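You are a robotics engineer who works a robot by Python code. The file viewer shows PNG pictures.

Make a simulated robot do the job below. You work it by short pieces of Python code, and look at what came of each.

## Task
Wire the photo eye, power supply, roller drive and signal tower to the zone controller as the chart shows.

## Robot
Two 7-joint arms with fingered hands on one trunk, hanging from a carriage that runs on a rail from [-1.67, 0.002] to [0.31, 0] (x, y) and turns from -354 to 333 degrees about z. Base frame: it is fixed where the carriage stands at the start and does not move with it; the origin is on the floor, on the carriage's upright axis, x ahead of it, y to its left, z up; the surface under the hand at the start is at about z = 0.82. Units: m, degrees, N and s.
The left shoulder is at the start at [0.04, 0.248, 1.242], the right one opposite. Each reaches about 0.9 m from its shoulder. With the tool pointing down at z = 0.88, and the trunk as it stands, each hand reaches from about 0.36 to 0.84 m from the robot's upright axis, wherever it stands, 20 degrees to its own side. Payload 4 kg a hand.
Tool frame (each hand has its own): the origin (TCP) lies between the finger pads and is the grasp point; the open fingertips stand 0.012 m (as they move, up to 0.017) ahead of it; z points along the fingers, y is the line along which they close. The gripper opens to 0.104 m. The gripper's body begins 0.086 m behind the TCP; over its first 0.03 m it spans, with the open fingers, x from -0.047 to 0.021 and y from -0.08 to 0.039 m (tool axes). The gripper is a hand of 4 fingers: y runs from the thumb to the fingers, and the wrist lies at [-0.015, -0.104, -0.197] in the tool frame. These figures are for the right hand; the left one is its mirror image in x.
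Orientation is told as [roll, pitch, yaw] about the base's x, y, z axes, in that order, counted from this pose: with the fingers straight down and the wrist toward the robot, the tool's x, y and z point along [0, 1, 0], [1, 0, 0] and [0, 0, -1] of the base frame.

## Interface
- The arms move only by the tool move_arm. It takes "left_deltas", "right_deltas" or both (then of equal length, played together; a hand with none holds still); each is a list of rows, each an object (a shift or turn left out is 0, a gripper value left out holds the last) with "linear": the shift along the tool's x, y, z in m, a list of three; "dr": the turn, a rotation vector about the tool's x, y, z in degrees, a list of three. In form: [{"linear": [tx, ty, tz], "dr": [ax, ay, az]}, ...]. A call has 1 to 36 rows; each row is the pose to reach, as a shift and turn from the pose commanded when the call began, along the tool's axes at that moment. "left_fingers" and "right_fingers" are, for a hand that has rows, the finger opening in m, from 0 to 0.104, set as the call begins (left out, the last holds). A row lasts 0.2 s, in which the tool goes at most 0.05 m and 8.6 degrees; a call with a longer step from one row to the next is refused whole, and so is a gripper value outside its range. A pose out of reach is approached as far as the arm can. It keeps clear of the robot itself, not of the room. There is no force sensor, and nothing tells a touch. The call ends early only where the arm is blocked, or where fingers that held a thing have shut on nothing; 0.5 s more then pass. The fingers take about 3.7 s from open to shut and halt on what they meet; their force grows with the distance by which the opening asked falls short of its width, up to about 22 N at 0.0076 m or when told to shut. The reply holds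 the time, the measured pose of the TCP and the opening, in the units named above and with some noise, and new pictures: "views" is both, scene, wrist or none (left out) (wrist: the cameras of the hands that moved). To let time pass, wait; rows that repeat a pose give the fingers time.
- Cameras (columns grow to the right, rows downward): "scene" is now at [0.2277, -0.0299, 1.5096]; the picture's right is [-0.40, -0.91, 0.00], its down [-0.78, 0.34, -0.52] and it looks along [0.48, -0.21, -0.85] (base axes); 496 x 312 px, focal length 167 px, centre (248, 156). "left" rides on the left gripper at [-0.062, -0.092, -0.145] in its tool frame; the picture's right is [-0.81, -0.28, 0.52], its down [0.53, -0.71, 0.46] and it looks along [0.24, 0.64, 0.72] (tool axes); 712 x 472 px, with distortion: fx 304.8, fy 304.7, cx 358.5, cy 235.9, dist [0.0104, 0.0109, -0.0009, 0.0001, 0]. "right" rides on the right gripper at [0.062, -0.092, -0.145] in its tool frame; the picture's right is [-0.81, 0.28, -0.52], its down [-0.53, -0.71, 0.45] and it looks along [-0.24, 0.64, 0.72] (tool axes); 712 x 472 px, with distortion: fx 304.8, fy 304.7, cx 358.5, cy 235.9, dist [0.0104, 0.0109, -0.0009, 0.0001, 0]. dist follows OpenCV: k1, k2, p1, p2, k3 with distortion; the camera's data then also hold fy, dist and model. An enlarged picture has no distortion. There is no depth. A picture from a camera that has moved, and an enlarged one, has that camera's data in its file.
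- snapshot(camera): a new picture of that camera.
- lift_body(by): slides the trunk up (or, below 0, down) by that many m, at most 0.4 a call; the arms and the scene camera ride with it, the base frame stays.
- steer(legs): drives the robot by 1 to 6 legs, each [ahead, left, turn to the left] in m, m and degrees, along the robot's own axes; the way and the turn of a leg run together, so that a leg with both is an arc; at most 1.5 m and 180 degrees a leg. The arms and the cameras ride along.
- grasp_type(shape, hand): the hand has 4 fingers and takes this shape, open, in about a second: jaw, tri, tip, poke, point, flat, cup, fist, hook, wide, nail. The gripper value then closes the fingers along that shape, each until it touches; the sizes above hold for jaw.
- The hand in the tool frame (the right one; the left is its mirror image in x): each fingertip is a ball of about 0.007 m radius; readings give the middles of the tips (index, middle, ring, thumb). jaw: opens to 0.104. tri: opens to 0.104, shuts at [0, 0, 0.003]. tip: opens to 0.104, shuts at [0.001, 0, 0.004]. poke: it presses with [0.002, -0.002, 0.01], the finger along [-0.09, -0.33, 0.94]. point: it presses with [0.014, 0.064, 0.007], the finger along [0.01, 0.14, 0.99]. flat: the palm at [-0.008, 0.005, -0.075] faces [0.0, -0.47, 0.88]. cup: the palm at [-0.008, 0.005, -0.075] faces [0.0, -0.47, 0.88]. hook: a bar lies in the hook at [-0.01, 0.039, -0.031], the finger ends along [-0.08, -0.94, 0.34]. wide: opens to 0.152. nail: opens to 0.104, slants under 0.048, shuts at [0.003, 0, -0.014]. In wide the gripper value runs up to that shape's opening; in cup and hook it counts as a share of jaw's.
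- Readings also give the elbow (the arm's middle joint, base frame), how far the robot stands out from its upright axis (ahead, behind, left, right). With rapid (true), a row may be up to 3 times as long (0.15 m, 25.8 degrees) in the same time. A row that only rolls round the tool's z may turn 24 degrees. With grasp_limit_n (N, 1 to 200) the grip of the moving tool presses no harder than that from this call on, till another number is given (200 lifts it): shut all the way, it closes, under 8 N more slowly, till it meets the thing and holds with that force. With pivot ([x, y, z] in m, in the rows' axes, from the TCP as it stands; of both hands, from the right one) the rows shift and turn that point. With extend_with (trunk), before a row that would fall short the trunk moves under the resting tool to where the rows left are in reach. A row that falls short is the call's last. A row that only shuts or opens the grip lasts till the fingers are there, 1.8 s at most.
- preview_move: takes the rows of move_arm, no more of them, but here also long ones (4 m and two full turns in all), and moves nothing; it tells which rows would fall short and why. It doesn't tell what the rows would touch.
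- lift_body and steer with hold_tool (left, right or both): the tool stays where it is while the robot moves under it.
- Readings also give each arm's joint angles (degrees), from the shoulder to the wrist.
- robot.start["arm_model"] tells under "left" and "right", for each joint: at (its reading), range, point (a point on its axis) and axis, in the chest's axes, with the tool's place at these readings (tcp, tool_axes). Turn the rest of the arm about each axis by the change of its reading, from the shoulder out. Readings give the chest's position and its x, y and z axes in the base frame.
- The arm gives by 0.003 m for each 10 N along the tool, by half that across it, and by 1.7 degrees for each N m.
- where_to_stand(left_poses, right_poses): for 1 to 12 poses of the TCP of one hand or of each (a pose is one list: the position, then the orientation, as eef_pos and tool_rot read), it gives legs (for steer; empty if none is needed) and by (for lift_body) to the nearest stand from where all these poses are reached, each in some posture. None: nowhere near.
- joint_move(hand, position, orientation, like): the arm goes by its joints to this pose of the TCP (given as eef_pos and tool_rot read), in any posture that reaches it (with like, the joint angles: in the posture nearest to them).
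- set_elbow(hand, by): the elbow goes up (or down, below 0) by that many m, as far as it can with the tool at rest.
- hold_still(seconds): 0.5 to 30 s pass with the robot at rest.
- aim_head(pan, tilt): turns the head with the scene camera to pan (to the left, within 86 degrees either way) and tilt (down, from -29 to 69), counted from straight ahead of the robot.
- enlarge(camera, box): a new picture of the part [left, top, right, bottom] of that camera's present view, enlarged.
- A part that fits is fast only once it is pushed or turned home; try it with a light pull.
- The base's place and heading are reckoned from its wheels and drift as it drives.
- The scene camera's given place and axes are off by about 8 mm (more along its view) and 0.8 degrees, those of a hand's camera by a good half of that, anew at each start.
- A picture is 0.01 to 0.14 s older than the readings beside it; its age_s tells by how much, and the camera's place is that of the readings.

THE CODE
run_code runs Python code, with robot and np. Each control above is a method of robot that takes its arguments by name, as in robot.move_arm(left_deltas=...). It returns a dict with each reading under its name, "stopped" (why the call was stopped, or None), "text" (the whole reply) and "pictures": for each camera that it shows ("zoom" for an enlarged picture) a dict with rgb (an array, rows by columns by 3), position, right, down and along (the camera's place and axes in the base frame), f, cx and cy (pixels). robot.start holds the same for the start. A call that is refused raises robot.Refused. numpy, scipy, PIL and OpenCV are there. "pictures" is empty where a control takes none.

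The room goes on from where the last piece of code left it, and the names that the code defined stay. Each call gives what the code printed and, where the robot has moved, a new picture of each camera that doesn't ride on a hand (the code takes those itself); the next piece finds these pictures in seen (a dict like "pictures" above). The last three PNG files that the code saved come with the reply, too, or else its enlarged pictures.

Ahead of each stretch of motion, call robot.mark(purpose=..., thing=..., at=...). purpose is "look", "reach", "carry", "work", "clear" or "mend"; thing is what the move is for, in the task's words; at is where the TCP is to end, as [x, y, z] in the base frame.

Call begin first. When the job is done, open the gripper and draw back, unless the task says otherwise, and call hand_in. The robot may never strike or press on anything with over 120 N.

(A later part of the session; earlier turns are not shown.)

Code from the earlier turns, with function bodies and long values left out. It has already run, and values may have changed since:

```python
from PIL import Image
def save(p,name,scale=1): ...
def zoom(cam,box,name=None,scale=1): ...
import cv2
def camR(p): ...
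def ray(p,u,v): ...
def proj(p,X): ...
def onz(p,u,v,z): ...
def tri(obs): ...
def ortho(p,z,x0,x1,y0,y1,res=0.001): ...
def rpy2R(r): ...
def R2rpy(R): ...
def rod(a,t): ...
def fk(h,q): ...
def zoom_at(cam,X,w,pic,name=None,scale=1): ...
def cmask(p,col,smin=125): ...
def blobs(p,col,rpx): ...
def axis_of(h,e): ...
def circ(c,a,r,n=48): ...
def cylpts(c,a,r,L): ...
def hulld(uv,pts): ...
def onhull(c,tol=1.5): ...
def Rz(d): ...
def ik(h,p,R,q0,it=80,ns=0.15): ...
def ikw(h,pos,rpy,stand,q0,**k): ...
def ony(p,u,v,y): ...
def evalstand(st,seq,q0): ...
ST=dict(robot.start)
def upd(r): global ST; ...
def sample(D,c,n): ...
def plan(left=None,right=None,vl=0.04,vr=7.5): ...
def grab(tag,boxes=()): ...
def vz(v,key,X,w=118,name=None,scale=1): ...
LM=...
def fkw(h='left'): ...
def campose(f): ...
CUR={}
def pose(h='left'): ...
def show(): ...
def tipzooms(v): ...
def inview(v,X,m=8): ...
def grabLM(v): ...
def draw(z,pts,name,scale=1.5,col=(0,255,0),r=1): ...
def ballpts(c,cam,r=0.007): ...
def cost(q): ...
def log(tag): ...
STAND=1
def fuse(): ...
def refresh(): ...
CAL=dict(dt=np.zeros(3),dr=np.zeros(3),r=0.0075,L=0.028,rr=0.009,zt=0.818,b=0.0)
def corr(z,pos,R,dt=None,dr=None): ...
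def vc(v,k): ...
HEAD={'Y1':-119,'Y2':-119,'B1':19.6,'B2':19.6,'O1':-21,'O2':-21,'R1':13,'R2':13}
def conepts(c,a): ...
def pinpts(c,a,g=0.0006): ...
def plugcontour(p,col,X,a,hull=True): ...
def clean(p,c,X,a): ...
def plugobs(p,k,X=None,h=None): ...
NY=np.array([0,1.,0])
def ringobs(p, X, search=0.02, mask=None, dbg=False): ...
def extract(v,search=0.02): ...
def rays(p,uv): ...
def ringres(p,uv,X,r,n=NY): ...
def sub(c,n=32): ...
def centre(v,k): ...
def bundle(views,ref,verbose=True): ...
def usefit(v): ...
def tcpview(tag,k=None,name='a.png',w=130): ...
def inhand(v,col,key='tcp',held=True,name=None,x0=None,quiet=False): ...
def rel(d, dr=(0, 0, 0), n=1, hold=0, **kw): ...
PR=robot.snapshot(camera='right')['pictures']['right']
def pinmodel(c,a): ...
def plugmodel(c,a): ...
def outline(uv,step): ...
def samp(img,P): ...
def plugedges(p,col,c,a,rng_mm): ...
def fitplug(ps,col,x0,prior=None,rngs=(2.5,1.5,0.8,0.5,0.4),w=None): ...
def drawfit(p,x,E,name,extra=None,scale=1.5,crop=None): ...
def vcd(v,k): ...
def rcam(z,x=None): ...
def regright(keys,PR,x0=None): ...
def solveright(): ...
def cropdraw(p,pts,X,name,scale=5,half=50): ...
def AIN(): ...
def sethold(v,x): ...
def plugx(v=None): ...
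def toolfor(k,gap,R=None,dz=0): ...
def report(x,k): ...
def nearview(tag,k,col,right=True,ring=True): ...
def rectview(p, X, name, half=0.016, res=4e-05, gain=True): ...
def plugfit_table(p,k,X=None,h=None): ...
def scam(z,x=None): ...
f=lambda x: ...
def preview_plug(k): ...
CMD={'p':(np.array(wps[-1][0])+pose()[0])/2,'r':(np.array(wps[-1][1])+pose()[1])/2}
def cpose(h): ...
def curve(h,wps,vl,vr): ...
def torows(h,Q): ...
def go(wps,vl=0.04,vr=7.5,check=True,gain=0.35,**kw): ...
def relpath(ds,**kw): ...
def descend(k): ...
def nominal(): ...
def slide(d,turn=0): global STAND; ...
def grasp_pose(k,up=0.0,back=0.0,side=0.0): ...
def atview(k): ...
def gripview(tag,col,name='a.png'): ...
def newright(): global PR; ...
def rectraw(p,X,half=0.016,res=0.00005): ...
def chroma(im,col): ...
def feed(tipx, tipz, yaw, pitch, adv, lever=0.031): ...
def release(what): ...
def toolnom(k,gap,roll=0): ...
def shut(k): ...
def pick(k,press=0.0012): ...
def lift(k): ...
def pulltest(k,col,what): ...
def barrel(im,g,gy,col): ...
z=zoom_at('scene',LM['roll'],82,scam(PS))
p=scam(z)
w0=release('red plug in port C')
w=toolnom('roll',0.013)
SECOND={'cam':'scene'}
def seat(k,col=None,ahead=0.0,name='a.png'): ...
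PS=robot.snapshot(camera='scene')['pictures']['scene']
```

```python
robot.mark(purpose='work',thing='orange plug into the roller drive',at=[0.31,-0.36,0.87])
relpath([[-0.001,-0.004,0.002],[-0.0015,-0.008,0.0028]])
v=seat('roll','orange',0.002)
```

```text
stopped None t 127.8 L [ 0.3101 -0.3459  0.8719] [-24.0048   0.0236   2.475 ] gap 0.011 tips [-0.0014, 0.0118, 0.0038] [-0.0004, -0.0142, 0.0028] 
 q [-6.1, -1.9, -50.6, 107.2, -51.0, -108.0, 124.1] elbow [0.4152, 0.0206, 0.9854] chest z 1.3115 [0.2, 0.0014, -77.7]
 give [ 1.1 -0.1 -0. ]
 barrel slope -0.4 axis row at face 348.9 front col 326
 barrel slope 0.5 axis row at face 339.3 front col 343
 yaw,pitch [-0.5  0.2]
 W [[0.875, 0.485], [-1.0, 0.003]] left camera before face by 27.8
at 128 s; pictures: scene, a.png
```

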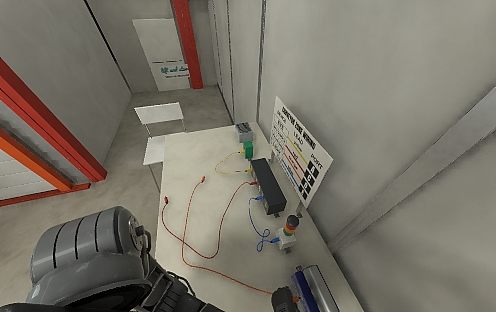

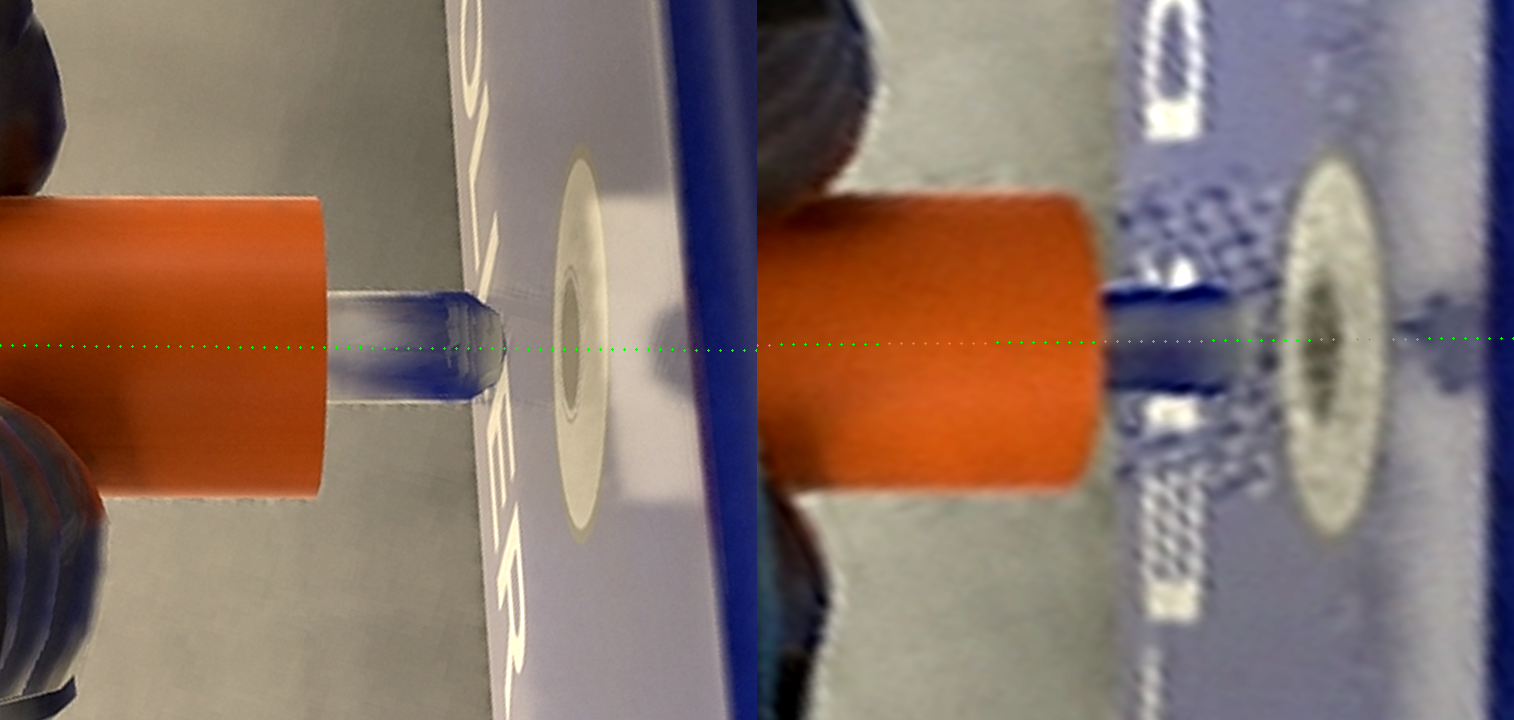

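```python
relpath([[0.0001,-0.003,0],[0.0001,-0.006,0],[0.0001,-0.009,0]])
v=seat('roll','orange',name='b.png')
relpath([[-0.0004,-0.001,0],[-0.0006,-0.004,0],[-0.0008,-0.0065,0]],left_fingers=0.0,grasp_limit_n=200)
v=seat('roll','orange')
```

```text
stopped None t 128.8 L [ 0.3092 -0.3529  0.8717] [-23.9278   0.0251   2.4736] gap 0.0111 tips [-0.0014, 0.0118, 0.0038] [0.0004, -0.0129, 0.0034] 
 q [-4.0, -1.5, -51.2, 106.0, -49.1, -108.8, 125.0] elbow [0.4152, 0.0081, 0.9873] chest z 1.3122 [0.2, 0.0014, -77.7]
 give [ 0.1  1.9 -0.2]
 barrel slope 0.1 axis row at face 319.7 front col 377
 barrel slope -1.0 axis row at face 304.9 front col 392
 yaw,pitch [ 1.  -1.6]
 W [[0.872, 0.489], [-1.0, 0.003]] left camera before face by 20.6
stopped None t 129.8 L [ 0.3091 -0.3571  0.8714] [-23.7156  -0.07     2.6066] gap 0.0099 tips [-0.0014, 0.0118, 0.0038] [0.0009, -0.0101, 0.0026] 
 q [-1.9, -1.0, -52.1, 105.0, -47.1, -110.0, 126.0] elbow [0.4221, 0.0005, 0.9866] chest z 1.3118 [0.2001, 0.0014, -77.7]
 give [ 0.8  4.2 -0.5]
 barrel slope -0.4 axis row at face 313.7 front col 431
 barrel slope 0.9 axis row at face 303.5 front col 452
 yaw,pitch [-0.9  0.8]
 W [[0.871, 0.491], [-1.0, 0.003]] left camera before face by 15.6
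at 130 s; pictures: scene, b.png, a.png
```

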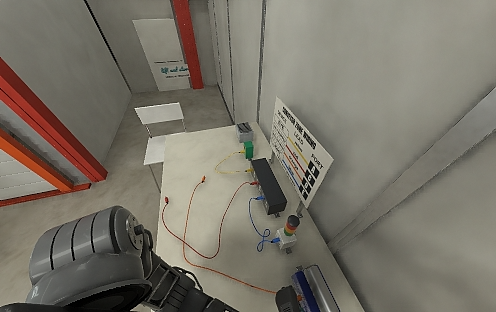

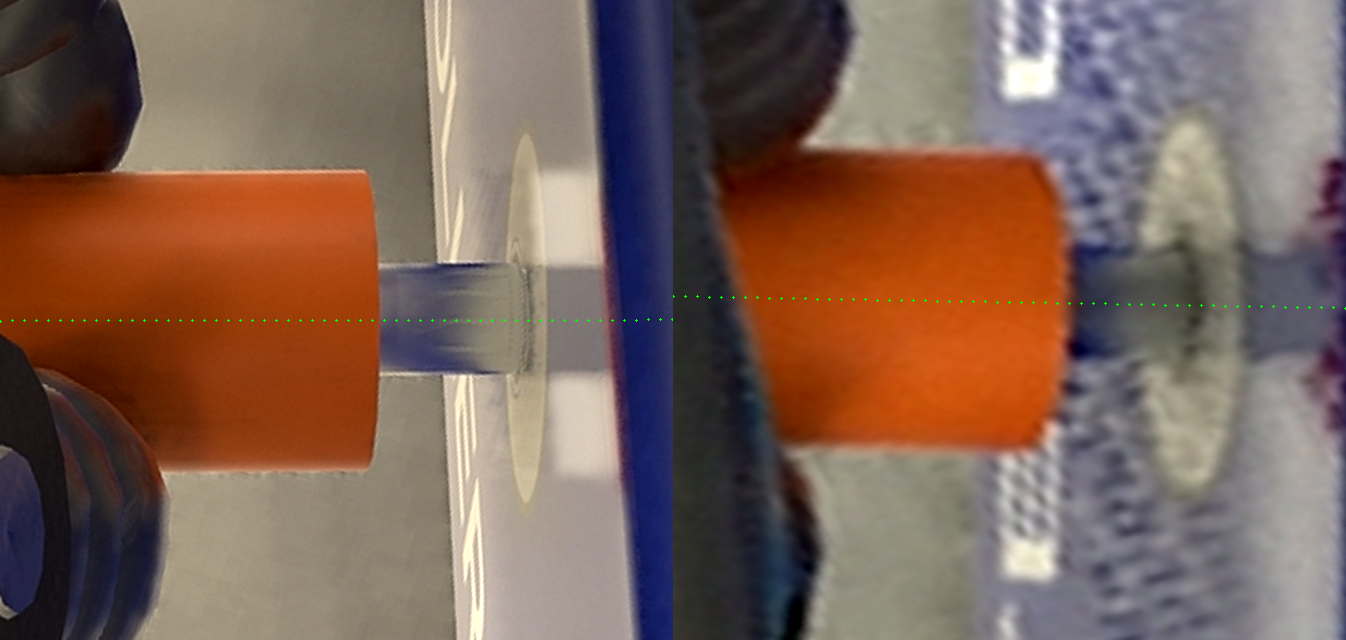

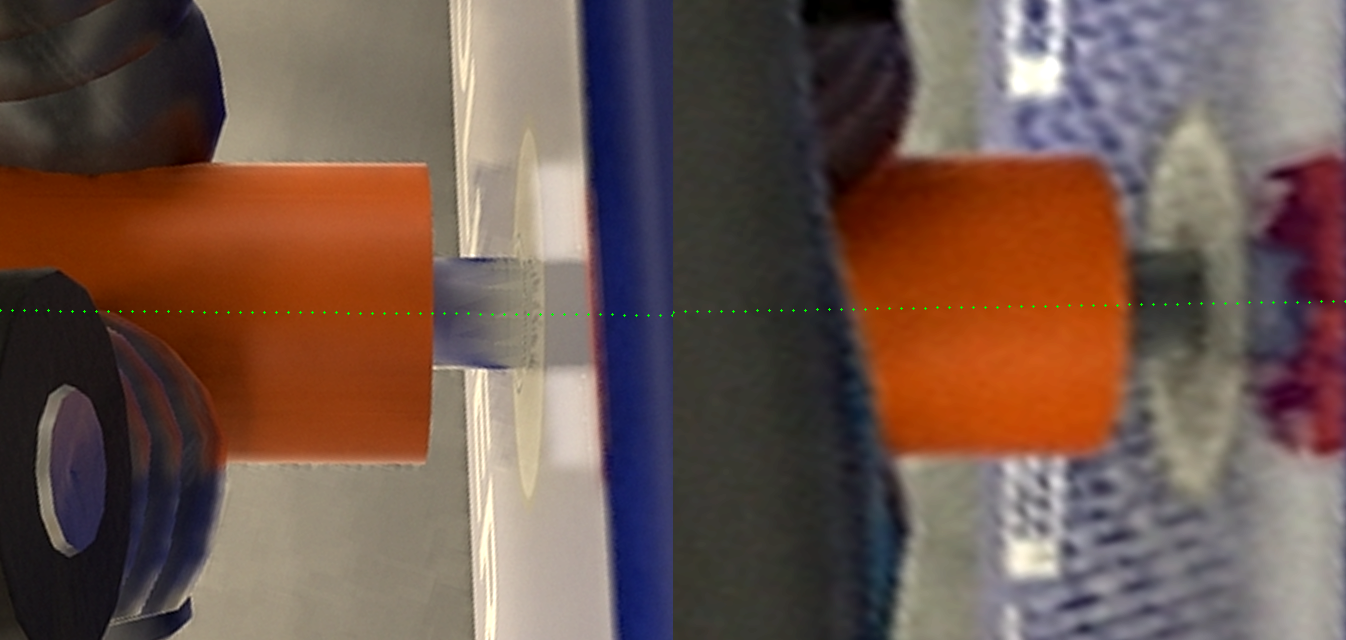

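```python
relpath([[-0.0005,-0.0025,0.0002],[-0.0007,-0.005,0.0002],[-0.0008,-0.0075,0.0002]])
v=seat('roll','orange')
```

```text
stopped None t 130.8 L [ 0.3084 -0.362   0.8712] [-23.5564  -0.2045   2.6375] gap 0.0098 tips [-0.0014, 0.0118, 0.0038] [0.0009, -0.0101, 0.0026] 
 q [0.1, -0.8, -52.7, 103.9, -45.4, -110.9, 126.7] elbow [0.4227, -0.0122, 0.9861] chest z 1.3106 [0.2001, 0.0014, -77.7]
 give [ 0.9  6.8 -0.9]
 barrel slope 0.1 axis row at face 319.4 front col 554
 barrel slope 0.2 axis row at face 313.0 front col 579
 yaw,pitch [-0.2  0.6]
 W [[0.868, 0.496], [-1.0, 0.004]] left camera before face by 10.2
at 131 s; pictures: scene, a.png
```

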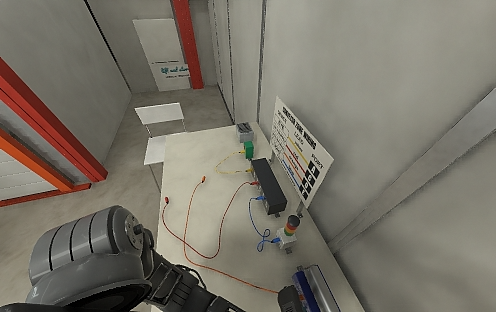

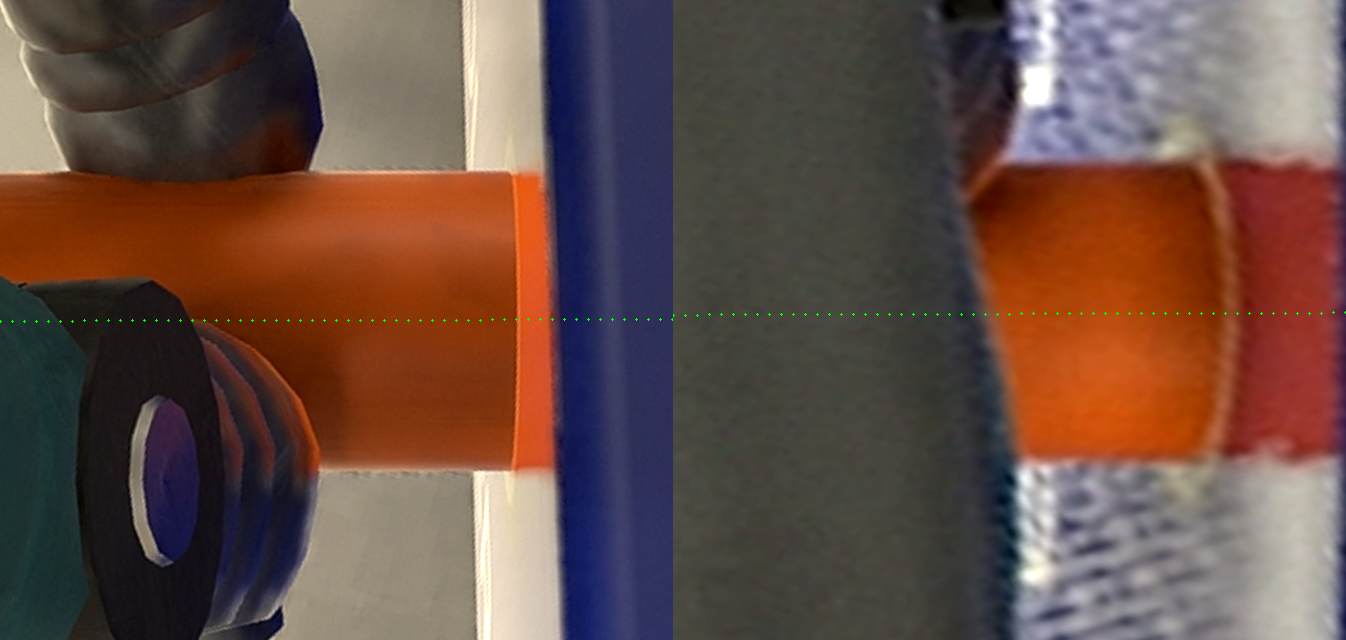

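```python
v=pulltest('roll','orange','orange plug in the roller drive')
PS=robot.snapshot(camera='scene')['pictures']['scene']
for k in ('R1','O1'):
    z=zoom_at('scene',LM[k],82,scam(PS));o=plugfit_table(scam(z),k);print(k,o,LM[k],HEAD[k]);LM[k+'b']=o[0];HEAD[k+'b']=o[1]
p,r=cpose('left')
wR=[([0.55,-0.28,0.925],[-24,0,20]),([0.76,-0.14,0.915],[-24,0,58]),grasp_pose('R1b',0.035,0.018)]
rows=plan(left=[(p+[0,0.016,0.034],r)]+wR+[grasp_pose('R1b')]);print(len(rows['left_deltas']),robot.preview_move(**rows)['text'])
```

```text
stopped None t 132.0 L [ 0.3093 -0.3595  0.871 ] [-24.1904  -0.0259   2.3759] gap 0.0098 tips [-0.0012, 0.0108, 0.0041] [-0.0021, -0.0112, 0.0019] 
 q [-0.9, 0.1, -53.0, 105.2, -45.7, -110.5, 127.1] elbow [0.4275, -0.0083, 0.9872] chest z 1.3107 [0.2, 0.0014, -77.7]
 give [ 0.6 -1.7 -0.5]
 barrel slope 1.1 axis row at face 315.5 front col 583
 barrel slope -2.3 axis row at face 308.1 front col 584
 yaw,pitch [ 2.3 -1.7]
 W [[0.871, 0.491], [-1.0, 0.003]] left camera before face by 14.9
R1 (array([0.8383, 0.0841, 0.8273]), np.float64(13.241602313393182), np.float64(0.2777511194851369)) [0.8405 0.0845 0.8273] 13.184244681113633
O1 (array([ 0.92  , -0.1081,  0.8273]), np.float64(-21.497806456798944), np.float64(0.39400254711881627)) [ 0.9225 -0.1082  0.8273] -21.583297211941623
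24 every row is in reach
left fingertips at the last pose, as now bent (base frame): [[0.83, 0.094, 0.827], [0.802, 0.072, 0.88], [0.784, 0.065, 0.881], [0.836, 0.073, 0.829]]
at 132 s; pictures: scene, a.png
```

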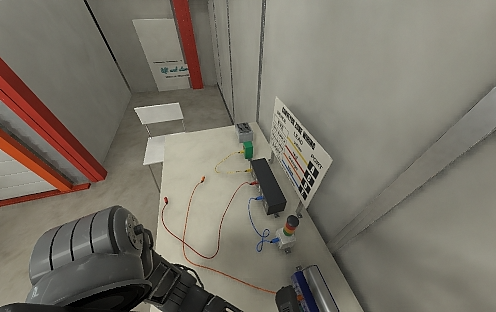

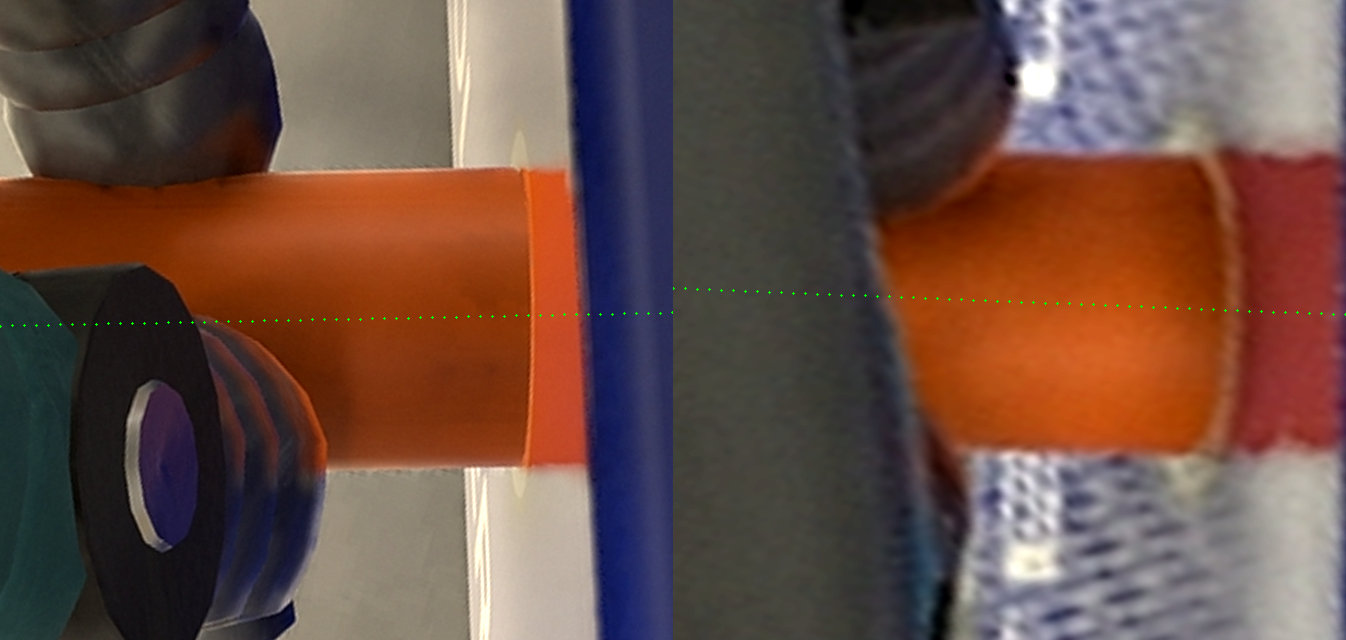

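```python
LM['R1b']=LM['R1'].copy()
w0=release('orange plug in the roller drive')
robot.mark(purpose='reach',thing='red lead, second plug',at=grasp_pose('R1b')[0].round(3).tolist())
go([w0]+wR[:2]+[grasp_pose('R1b',0.035,0.018)])
v=preview_plug('R1b')
for st in ((0.307,-77.8,1.311),(0.307,-90,1.311),(0.307,-77.8,1.25),(0.307,-90,1.25)):
    for roll in (-10,-20,-28):
        q,e,mg,P=ikw('left',[1.229,-0.375,0.87],[-24,roll,2.5],st,[20,34,25,59,5,-50,58]);print(st,roll,q.round(0),round(e,4),round(mg),P[3].round(2),P[5].round(3))
```

```text
stopped None t 133.3 L [ 0.3085 -0.358   0.8711] [-23.9917   0.0211   2.4257] gap 0.0249 tips [-0.0004, 0.0193, 0.0042] [-0.0012, -0.0199, 0.0025] 
 q [-1.0, 0.1, -53.1, 105.3, -45.7, -110.7, 127.0] elbow [0.4282, -0.0044, 0.9864] chest z 1.3108 [0.2, 0.0014, -77.7]
 give [-0.1 -0.2 -0.4]
stopped None t 138.1 L [0.8172 0.0818 0.8654] [-23.8973   0.3171 107.2961] gap 0.0249 tips [-0.0004, 0.0193, 0.0042] [-0.0012, -0.0199, 0.0025] 
 q [-26.4, 2.8, 50.8, 115.2, -20.3, -112.4, 137.8] elbow [0.4634, 0.1425, 1.0124] chest z 1.3106 [0.2, 0.0014, -77.7]
 landed off by [ 1.5  2.7 -0.7] [0.1  0.32 0.05]
mask fit (array([0.8401, 0.0844, 0.8273]), np.float64(13.32689063015335), np.float64(0.4277214352633633))
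edge fit [ 0.84    0.0843  0.8273 13.3761 -0.0002] was [0.8405 0.0845 0.8273] 13.241602313393182
(0.307, -77.8, 1.311) -10 [ 42.  40.  17.  19.  -5. -23.  56.] 0.0 17 [ 0.81 -0.12  1.15] [ 1.092 -0.287  1.023]
(0.307, -77.8, 1.311) -20 [ 34.  35.  25.  29. -29. -20.  72.] 0.0 27 [ 0.79 -0.11  1.11] [ 1.067 -0.288  0.998]
(0.307, -77.8, 1.311) -28 [ 34.  31.  35.  30. -64. -14.  93.] 0.0 28 [ 0.77 -0.11  1.1 ] [ 1.051 -0.289  0.975]
(0.307, -90, 1.311) -10 [ 11.  46.  36.  39.   8. -31.  55.] 0.0 37 [ 0.8  -0.11  1.11] [ 1.092 -0.287  1.023]
(0.307, -90, 1.311) -20 [ 10.  40.  41.  44. -13. -24.  66.] 0.0 42 [ 0.78 -0.1   1.08] [ 1.067 -0.288  0.998]
(0.307, -90, 1.311) -28 [ 13.  34.  49.  45. -37. -17.  75.] 0.0 43 [ 0.76 -0.12  1.07] [ 1.051 -0.289  0.975]
(0.307, -77.8, 1.25) -10 [ 32.  40.  21.  42.   1. -39.  54.] 0.0 40 [ 0.8  -0.09  1.06] [ 1.092 -0.287  1.023]
(0.307, -77.8, 1.25) -20 [ 26.  37.  23.  48. -13. -33.  63.] 0.0 46 [ 0.79 -0.08  1.04] [ 1.067 -0.288  0.998]
(0.307, -77.8, 1.25) -28 [ 25.  33.  27.  49. -30. -27.  72.] 0.0 47 [ 0.77 -0.08  1.02] [ 1.051 -0.289  0.975]
(0.307, -90, 1.25) -10 [  6.  46.  41.  53.  10. -42.  54.] 0.0 51 [ 0.8  -0.09  1.04] [ 1.092 -0.287  1.023]
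(0.307, -90, 1.25) -20 [  4.  41.  43.  57.  -5. -35.  61.] 0.0 55 [ 0.78 -0.08  1.02] [ 1.067 -0.288  0.998]
(0.307, -90, 1.25) -28 [  5.  37.  45.  59. -20. -28.  68.] 0.0 57 [ 0.77 -0.08  1.01] [ 1.051 -0.289  0.975]
at 138 s; pictures: scene, b.png, a.png
```

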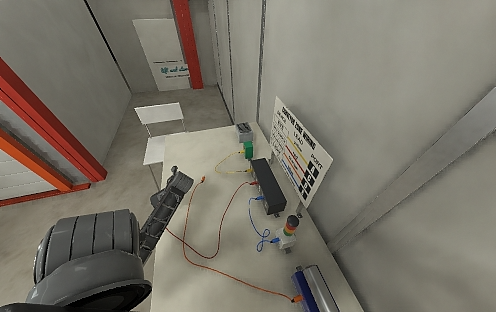

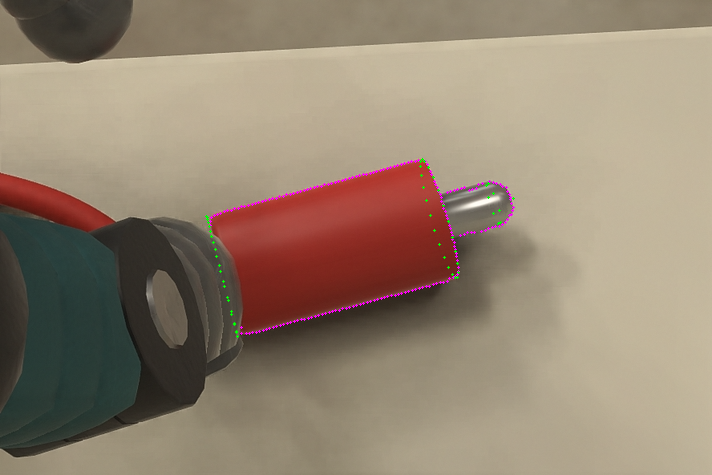

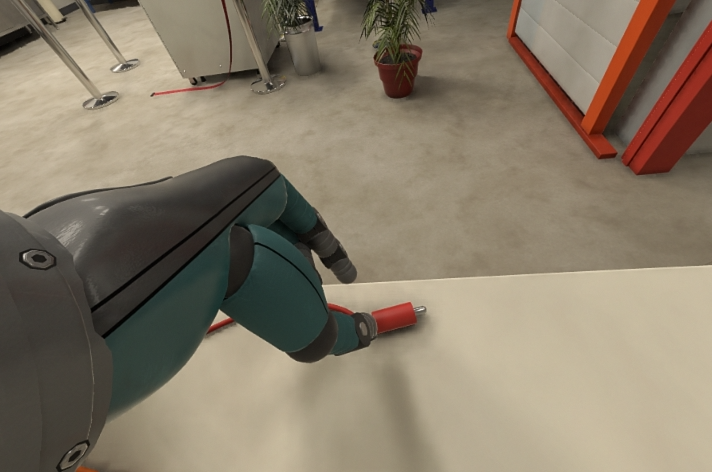

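```python
for w in (grasp_pose('O1b',0.035,0.018),grasp_pose('O1b'),([0.747,-0.34,0.87],[-24,0,2.5])):
    q,e,mg,P=ikw('left',*w,(0.305,-88,1.311),[-12,18,29,103,-21,-103,126],ns=0.02);print(q.round(0),round(e,4),round(mg),P[3].round(2))
    assert e<0.001 and mg>5
pick('R1b')
robot.mark(purpose='carry',thing='red plug to the power supply',at=[1.229,-0.338,0.87])
lift('R1b')
go([([0.825,0.02,0.915],[-24,0,72]),([0.85,-0.125,0.96],[-24,0,38])])
v=gripview('midR1','red','b.png');zoom('scene',[130,130,350,292],'c.png',2)
```

```text
[ -27.   -5.   42.  123.  -29. -100.  123.] 0.0 15 [0.54 0.1  1.01]
[-25.  -3.  42. 115. -29. -96. 126.] 0.0 19 [0.56 0.09 1.01]
[-30.  16.   7. 127. -22. -80. 103.] 0.0 17 [0.64 0.1  1.03]
stopped None t 139.6 L [0.8336 0.0841 0.8321] [-24.1827   0.1022 107.208 ] gap 0.025 tips [-0.0004, 0.0193, 0.0042] [0.0007, -0.0196, 0.0027] 
 q [-24.3, 3.9, 50.7, 107.6, -21.0, -107.1, 139.4] elbow [0.471, 0.1359, 1.01] chest z 1.3107 [0.2, 0.0014, -77.7]
 landed off by [0.9 1.2 2.2] [-0.18  0.1  -0.17]
 on table: side,along,up [-0.4  4.6 -1.7] heading 13.2 142
stopped None t 140.5 L [0.8335 0.0827 0.8309] [-24.1272   0.3788 107.1451] gap 0.0183 tips [-0.0004, 0.0121, 0.0033] [-0.0022, -0.0144, 0.002] 
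 q [-24.3, 3.7, 50.7, 107.6, -20.9, -106.8, 139.5] elbow [0.4699, 0.1314, 1.0089] chest z 1.3106 [0.2001, 0.0014, -77.7]
 give [ 0.8 -0.3  1.3]
 plug vs pinch side,along,up [-0.03  4.71 -1.47] yaw -3.3 pitch -0.1 edges 120 43
stopped None t 141.5 L [0.8315 0.0815 0.8518] [-23.8877   0.2559 107.1397] gap 0.0169 tips [-0.0004, 0.0132, 0.0033] [-0.0003, -0.0142, 0.0013] 
 q [-25.0, 4.4, 51.0, 110.8, -20.2, -110.1, 138.1] elbow [0.4691, 0.1384, 1.0139] chest z 1.3108 [0.2, 0.0014, -77.7]
 give [-1.2 -1.5  0.2]
 plug vs pinch side,along,up [ 0.02  4.07 -2.  ] yaw -7.8 pitch 4.7 edges 108 44
stopped None t 144.3 L [ 0.8483 -0.1267  0.9577] [-23.93    -0.213   38.1058] gap 0.0167 tips [-0.0004, 0.0132, 0.0033] [-0.0011, -0.0145, 0.0021] 
 q [-36.2, 22.3, 37.6, 130.3, -3.1, -92.6, 106.1] elbow [0.556, 0.1941, 1.0637] chest z 1.3108 [0.2, 0.0014, -77.7]
 landed off by [-1.7 -1.7 -2.3] [ 0.07 -0.21  0.11]
 plug vs pinch side,along,up [ 0.61  4.62 -1.66] yaw -0.7 pitch 5.3 edges 121 45
at 144 s; pictures: scene, a.png, b.png, c.png
```

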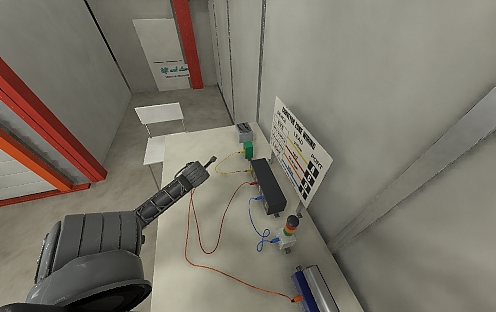

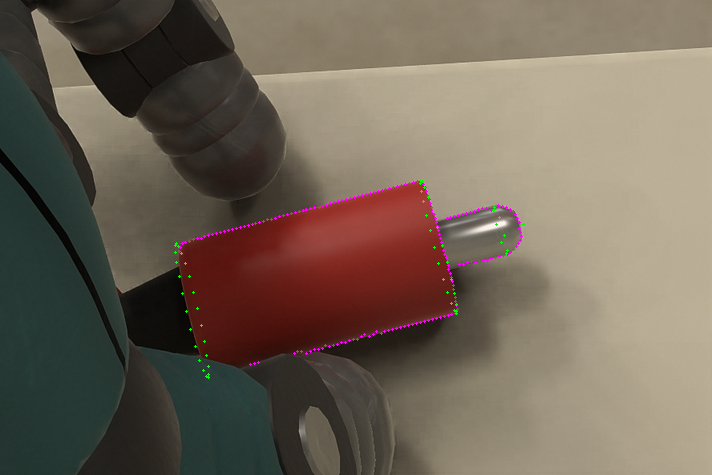

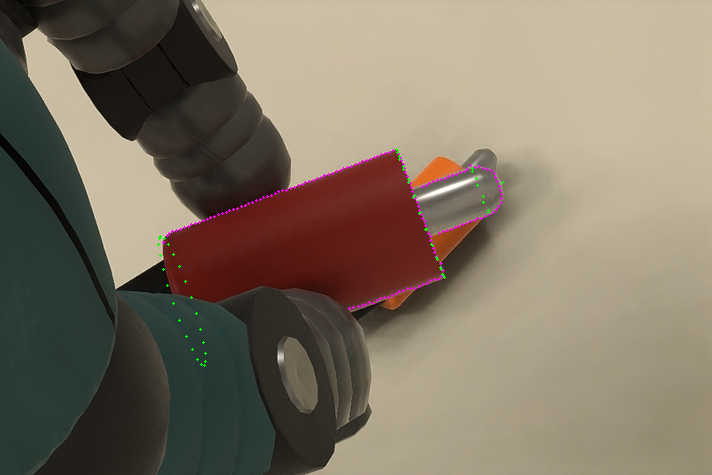

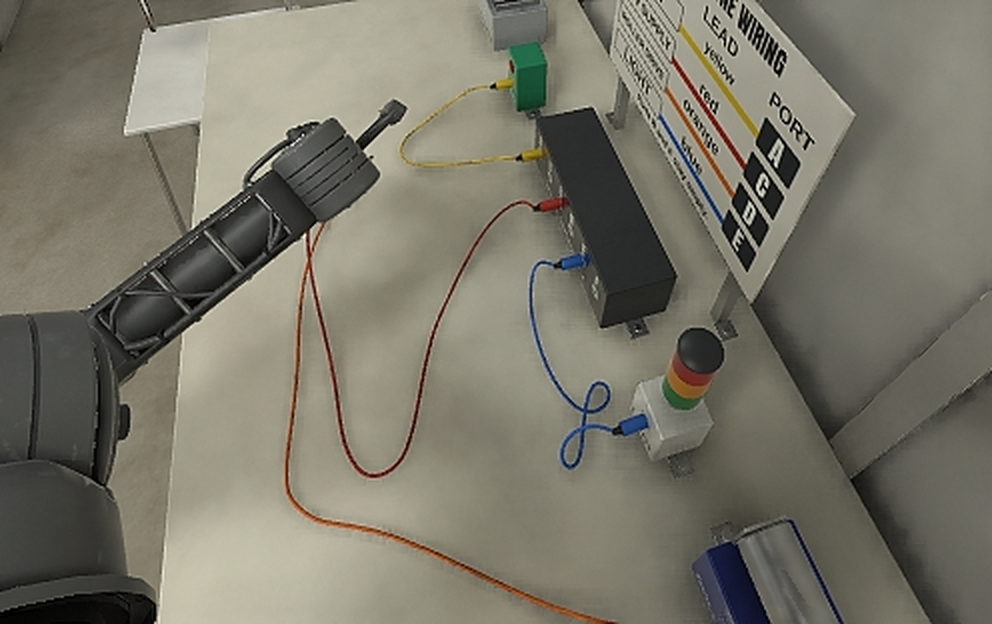

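```python
h=np.radians(ST['robot x, y, heading'][2]-10);d=0.103
r=upd(robot.steer(legs=[[0,0,-10],[d*np.cos(h),-d*np.sin(h),0]]));refresh();show();STAND+=1
print(r['stopped'],ST['right_eef_pos'])
CMD['p']=pose()[0]+[0.0005,0.0005,0.001];CMD['r']=pose()[1]
v=gripview('s3a','red','b.png');save(v['full'],'a.png')
vz(v,'sup',LM['sup']);ringobs(vc(v,'sup'),LM['sup'],0.015,dbg=True)
newright();SECOND['cam']='right'
w=toolnom('sup',0.014,-10)
wS=[([1.10,-0.255,0.935],[-24,-7,12]),([1.205,-0.295,0.89],[-24,-10,4]),w]
rows=plan(left=wS+[toolnom('sup',-0.028,-10)]);print(len(rows['left_deltas']),robot.preview_move(**rows)['text'])
```

```text
stopped None t 146.5 L [ 0.9173 -0.2385  0.9579] [-24.1054   0.1271  27.6659] gap 0.0162 tips [-0.0004, 0.0132, 0.0033] [-0.001, -0.0145, 0.0031] 
 q [-36.5, 22.1, 38.0, 130.4, -2.6, -91.9, 105.8] elbow [0.6814, 0.1278, 1.0586] chest z 1.3104 [0.2997, 0.0004, -87.9]
None [0.184, -0.343, 1.2433]
 plug vs pinch side,along,up [ 0.43  4.37 -1.81] yaw -1.7 pitch 4.2 edges 105 46
 ring [ 1.2276 -0.3811  0.8663] r 0.00905 87 score 50
12 every row is in reach
left fingertips at the last pose, as now bent (base frame): [[1.241, -0.381, 0.868], [1.214, -0.351, 0.913], [1.213, -0.333, 0.912], [1.214, -0.383, 0.864]]
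at 146 s; pictures: scene, b.png, a.png
```

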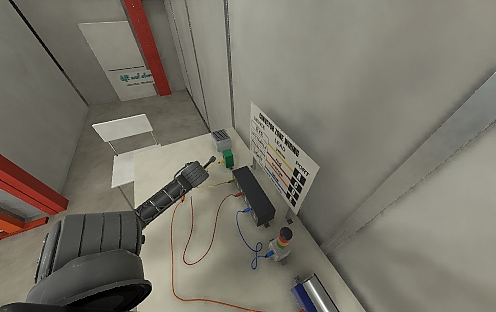

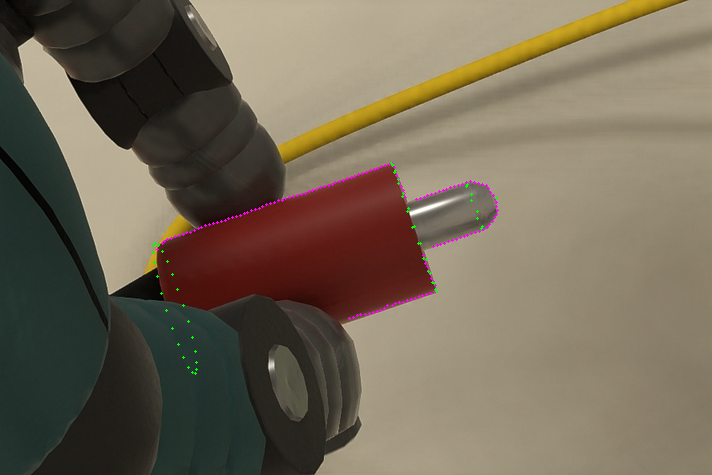

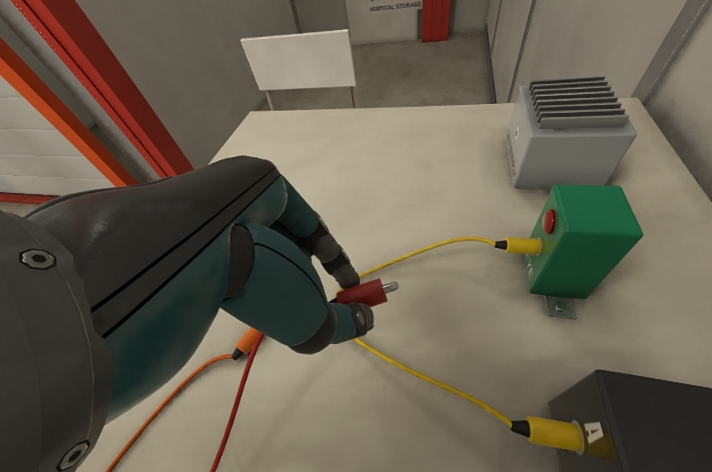

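```python
go(wS,vl=0.032,check=False)
v=gripview('nearSup','red','b.png')
v=seat('sup','red',0.007);zoom('scene',[130,110,350,272],'c.png',2)
```

```text
stopped None t 150.0 L [ 1.2278 -0.3397  0.8695] [-24.2068  -9.891    2.7078] gap 0.0115 tips [-0.0013, 0.0117, 0.004] [-0.001, -0.0145, 0.0031] 
 q [0.7, 54.5, 17.4, 42.6, 21.5, -28.3, 70.7] elbow [0.8169, -0.0537, 1.1319] chest z 1.3102 [0.3002, 0.0004, -87.9]
 landed off by [-0.7 -2.1 -0.4] [-0.21  0.11  0.21]
 plug vs pinch side,along,up [-0.22  4.59 -1.83] yaw -1.5 pitch 4.0 edges 121 45
 barrel slope 2.7 axis row at face 449.3 front col 312
 barrel slope 3.0 axis row at face 409.6 front col 320
 yaw,pitch [1.3 2.7]
 W [[0.771, 0.637], [0.43, 0.903]] left camera before face by 34.6
at 150 s; pictures: scene, b.png, a.png, c.png
```

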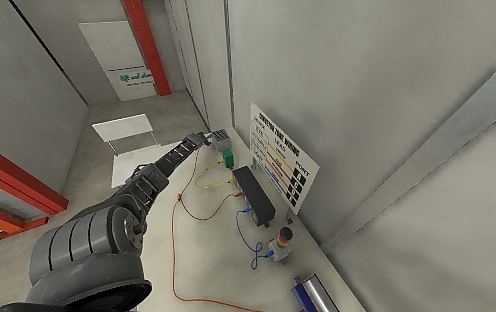

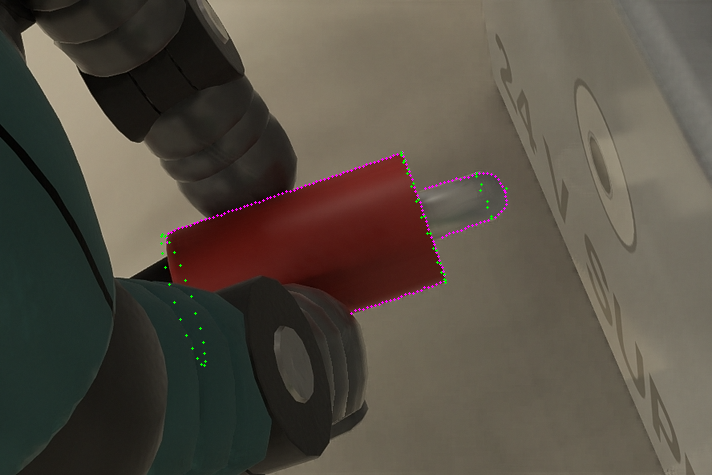

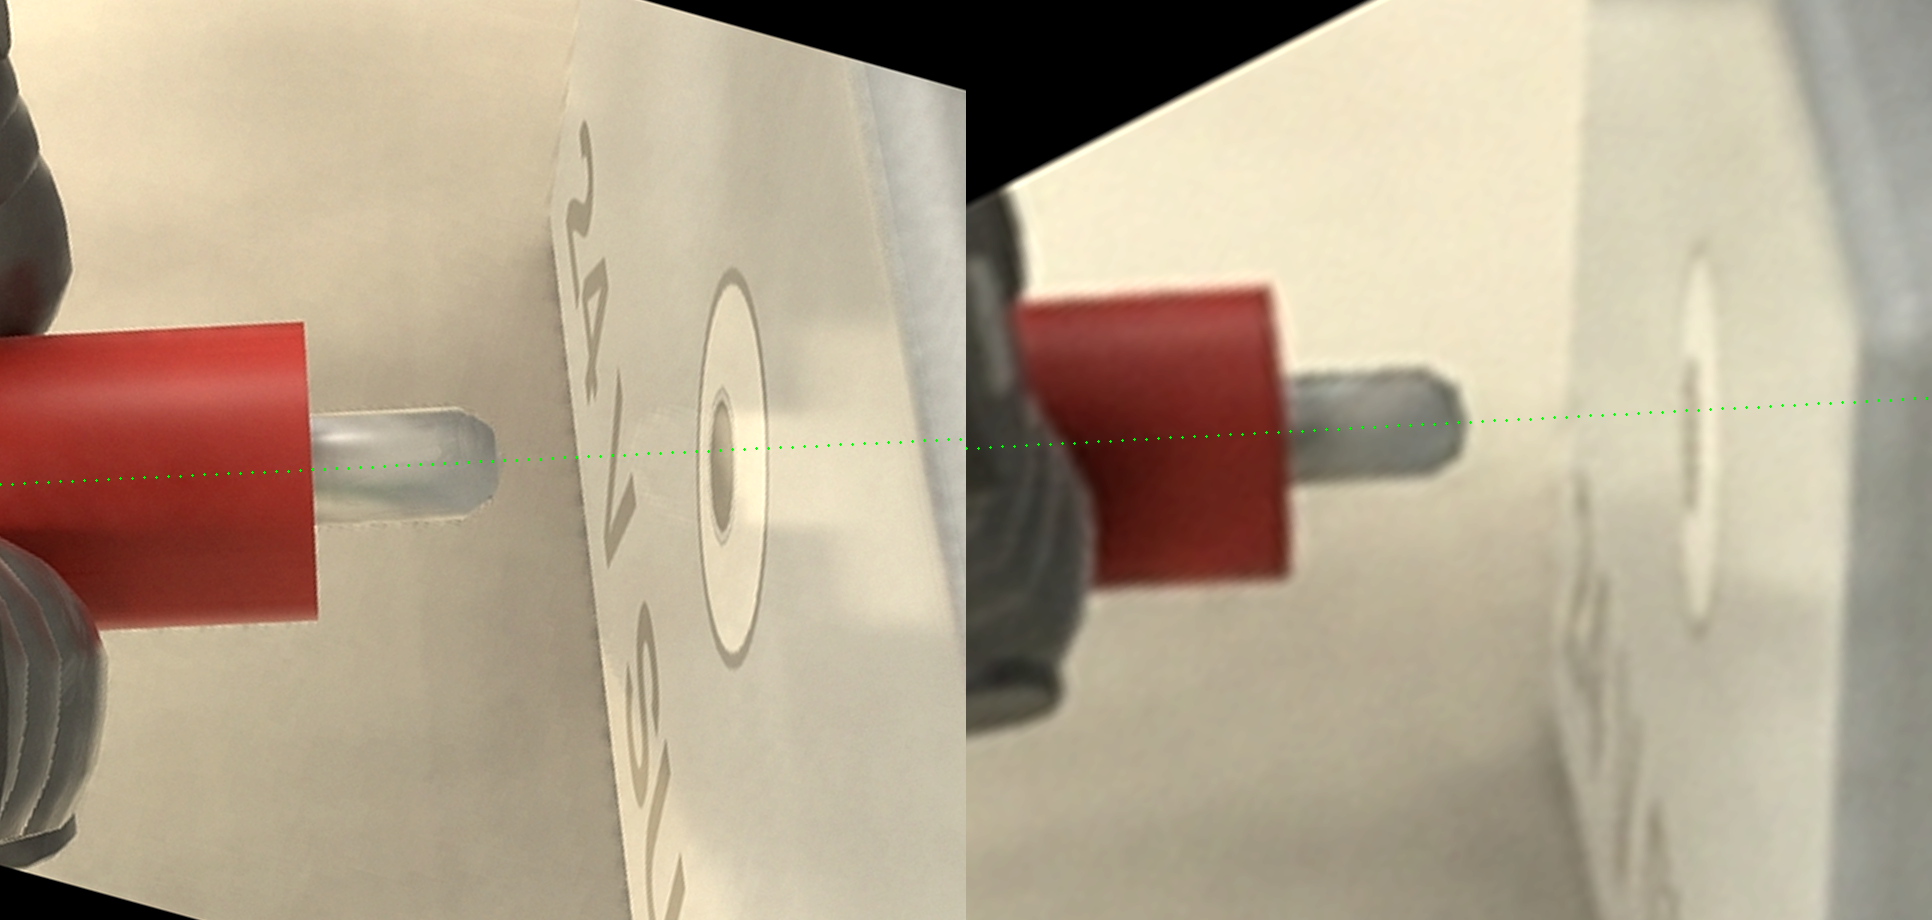

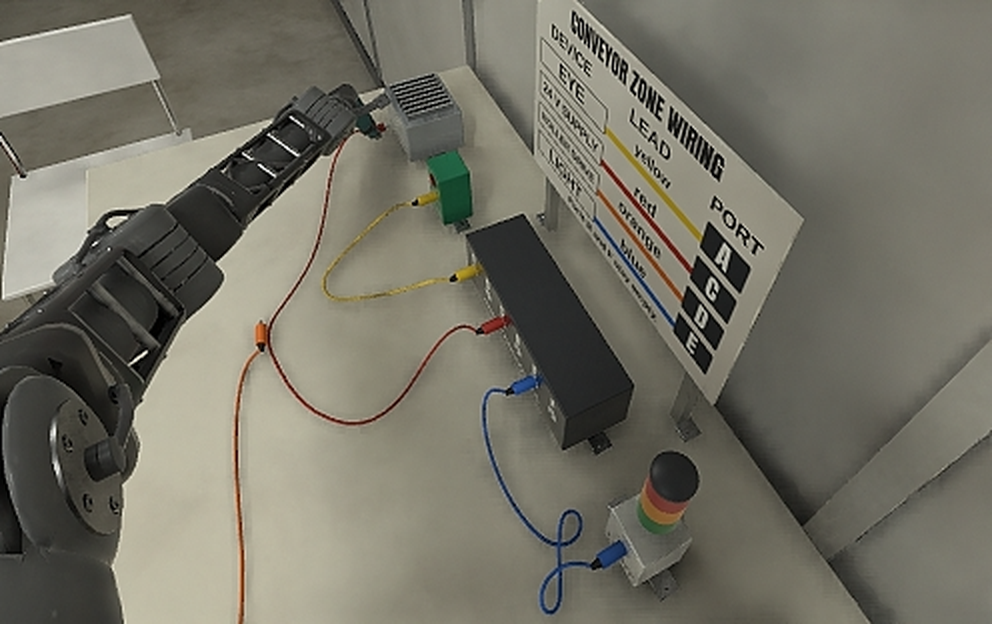

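```python
PS=robot.snapshot(camera='scene')['pictures']['scene']
zs=zoom_at('scene',LM['O1'],82,scam(PS))
Image.fromarray(ortho(scam(zs),0.823,0.80,1.06,-0.24,-0.02,0.0003)).save('a.png')
zr=zoom_at('right',LM['O1'],140,rcam(PR),'b.png',1.3)
Image.fromarray(ortho(rcam(zr),0.823,0.80,1.06,-0.24,-0.02,0.0003)).save('c.png')
```

```text
at 150 s; pictures: a.png, b.png, c.png
```

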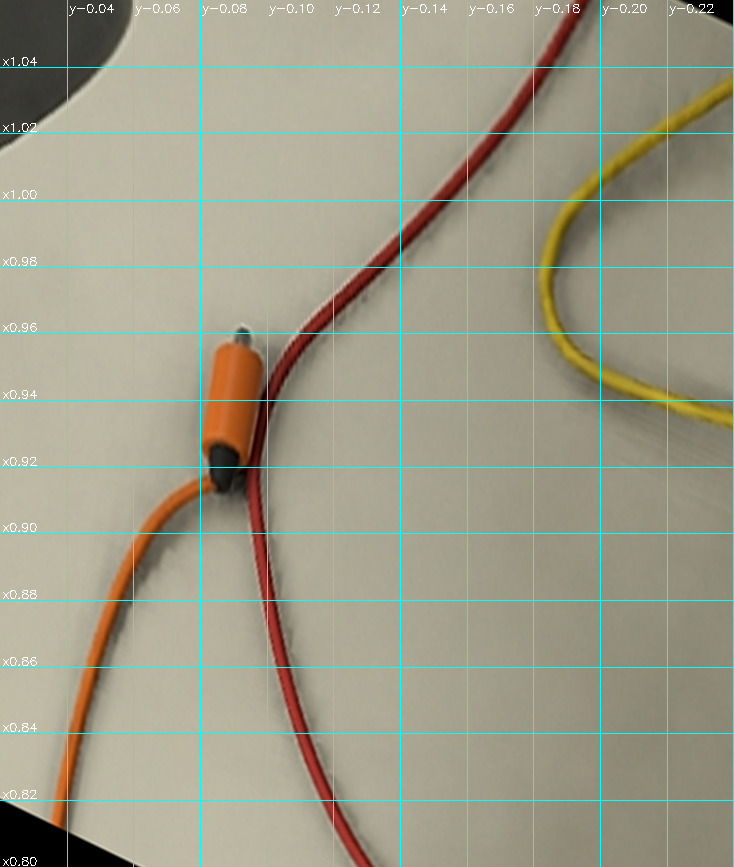

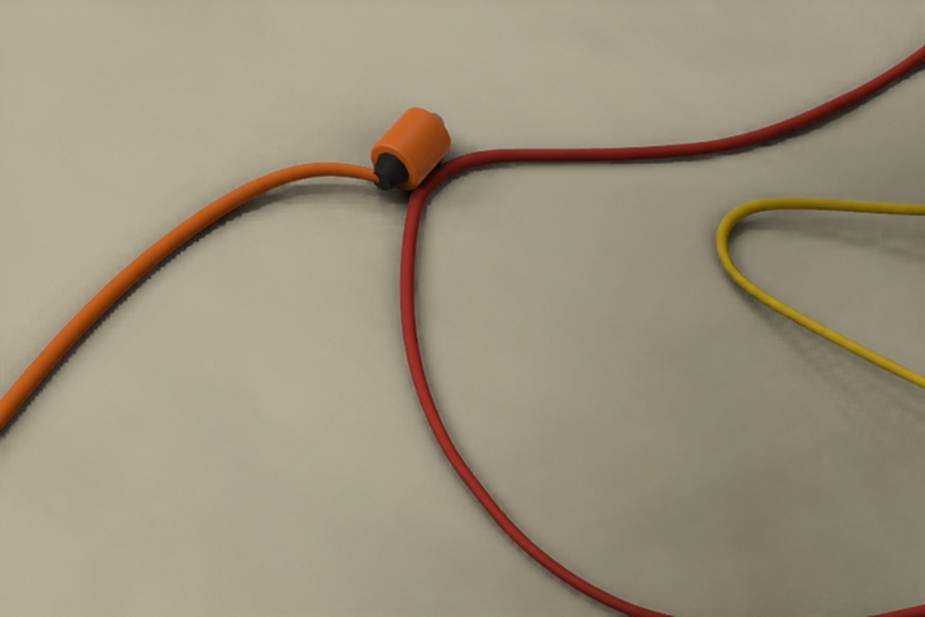

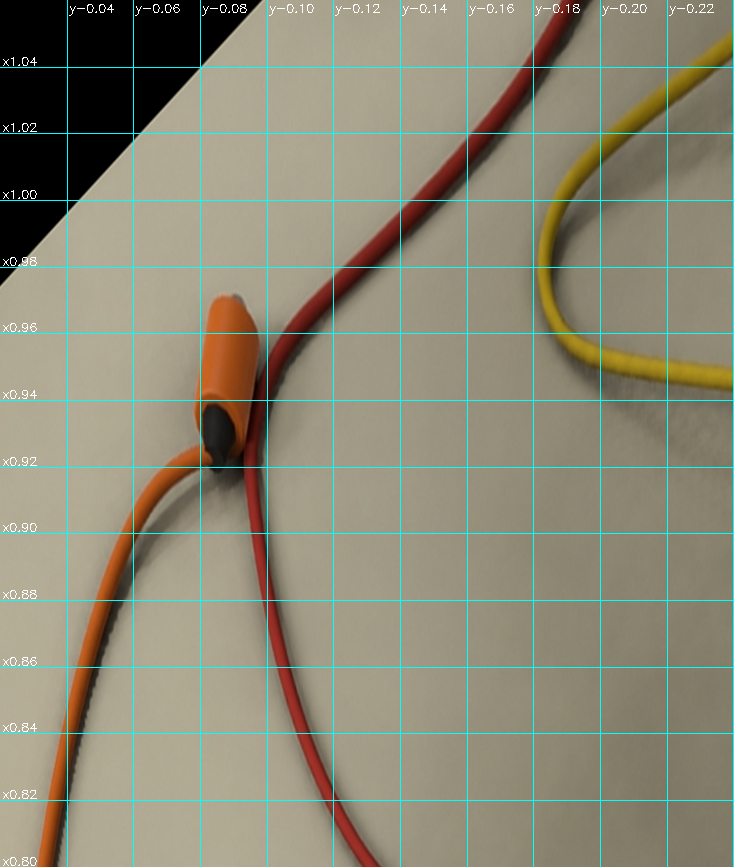

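```python
robot.mark(purpose='work',thing='red plug into the power supply',at=[1.229,-0.36,0.87])
feed(-0.3,0.9,0,2.4,17.5,lever=0.029)
v=seat('sup','red')
```

```text
stopped None t 151.1 L [ 1.2286 -0.3536  0.8681] [-21.8085 -10.0922   2.3547] gap 0.0115 tips [-0.0013, 0.0117, 0.004] [0.0001, -0.0127, 0.0025] 
 q [7.8, 54.3, 13.6, 38.4, 18.6, -29.6, 69.4] elbow [0.8173, -0.0789, 1.1321] chest z 1.3102 [0.3002, 0.0004, -87.9]
 give [ 0.1  2.2 -1.9]
 barrel slope 3.5 axis row at face 321.9 front col 347
 barrel slope 4.1 axis row at face 293.3 front col 366
 yaw,pitch [1.3 3.9]
 W [[0.768, 0.64], [0.43, 0.903]] left camera before face by 14.7
at 151 s; pictures: scene, a.png
```

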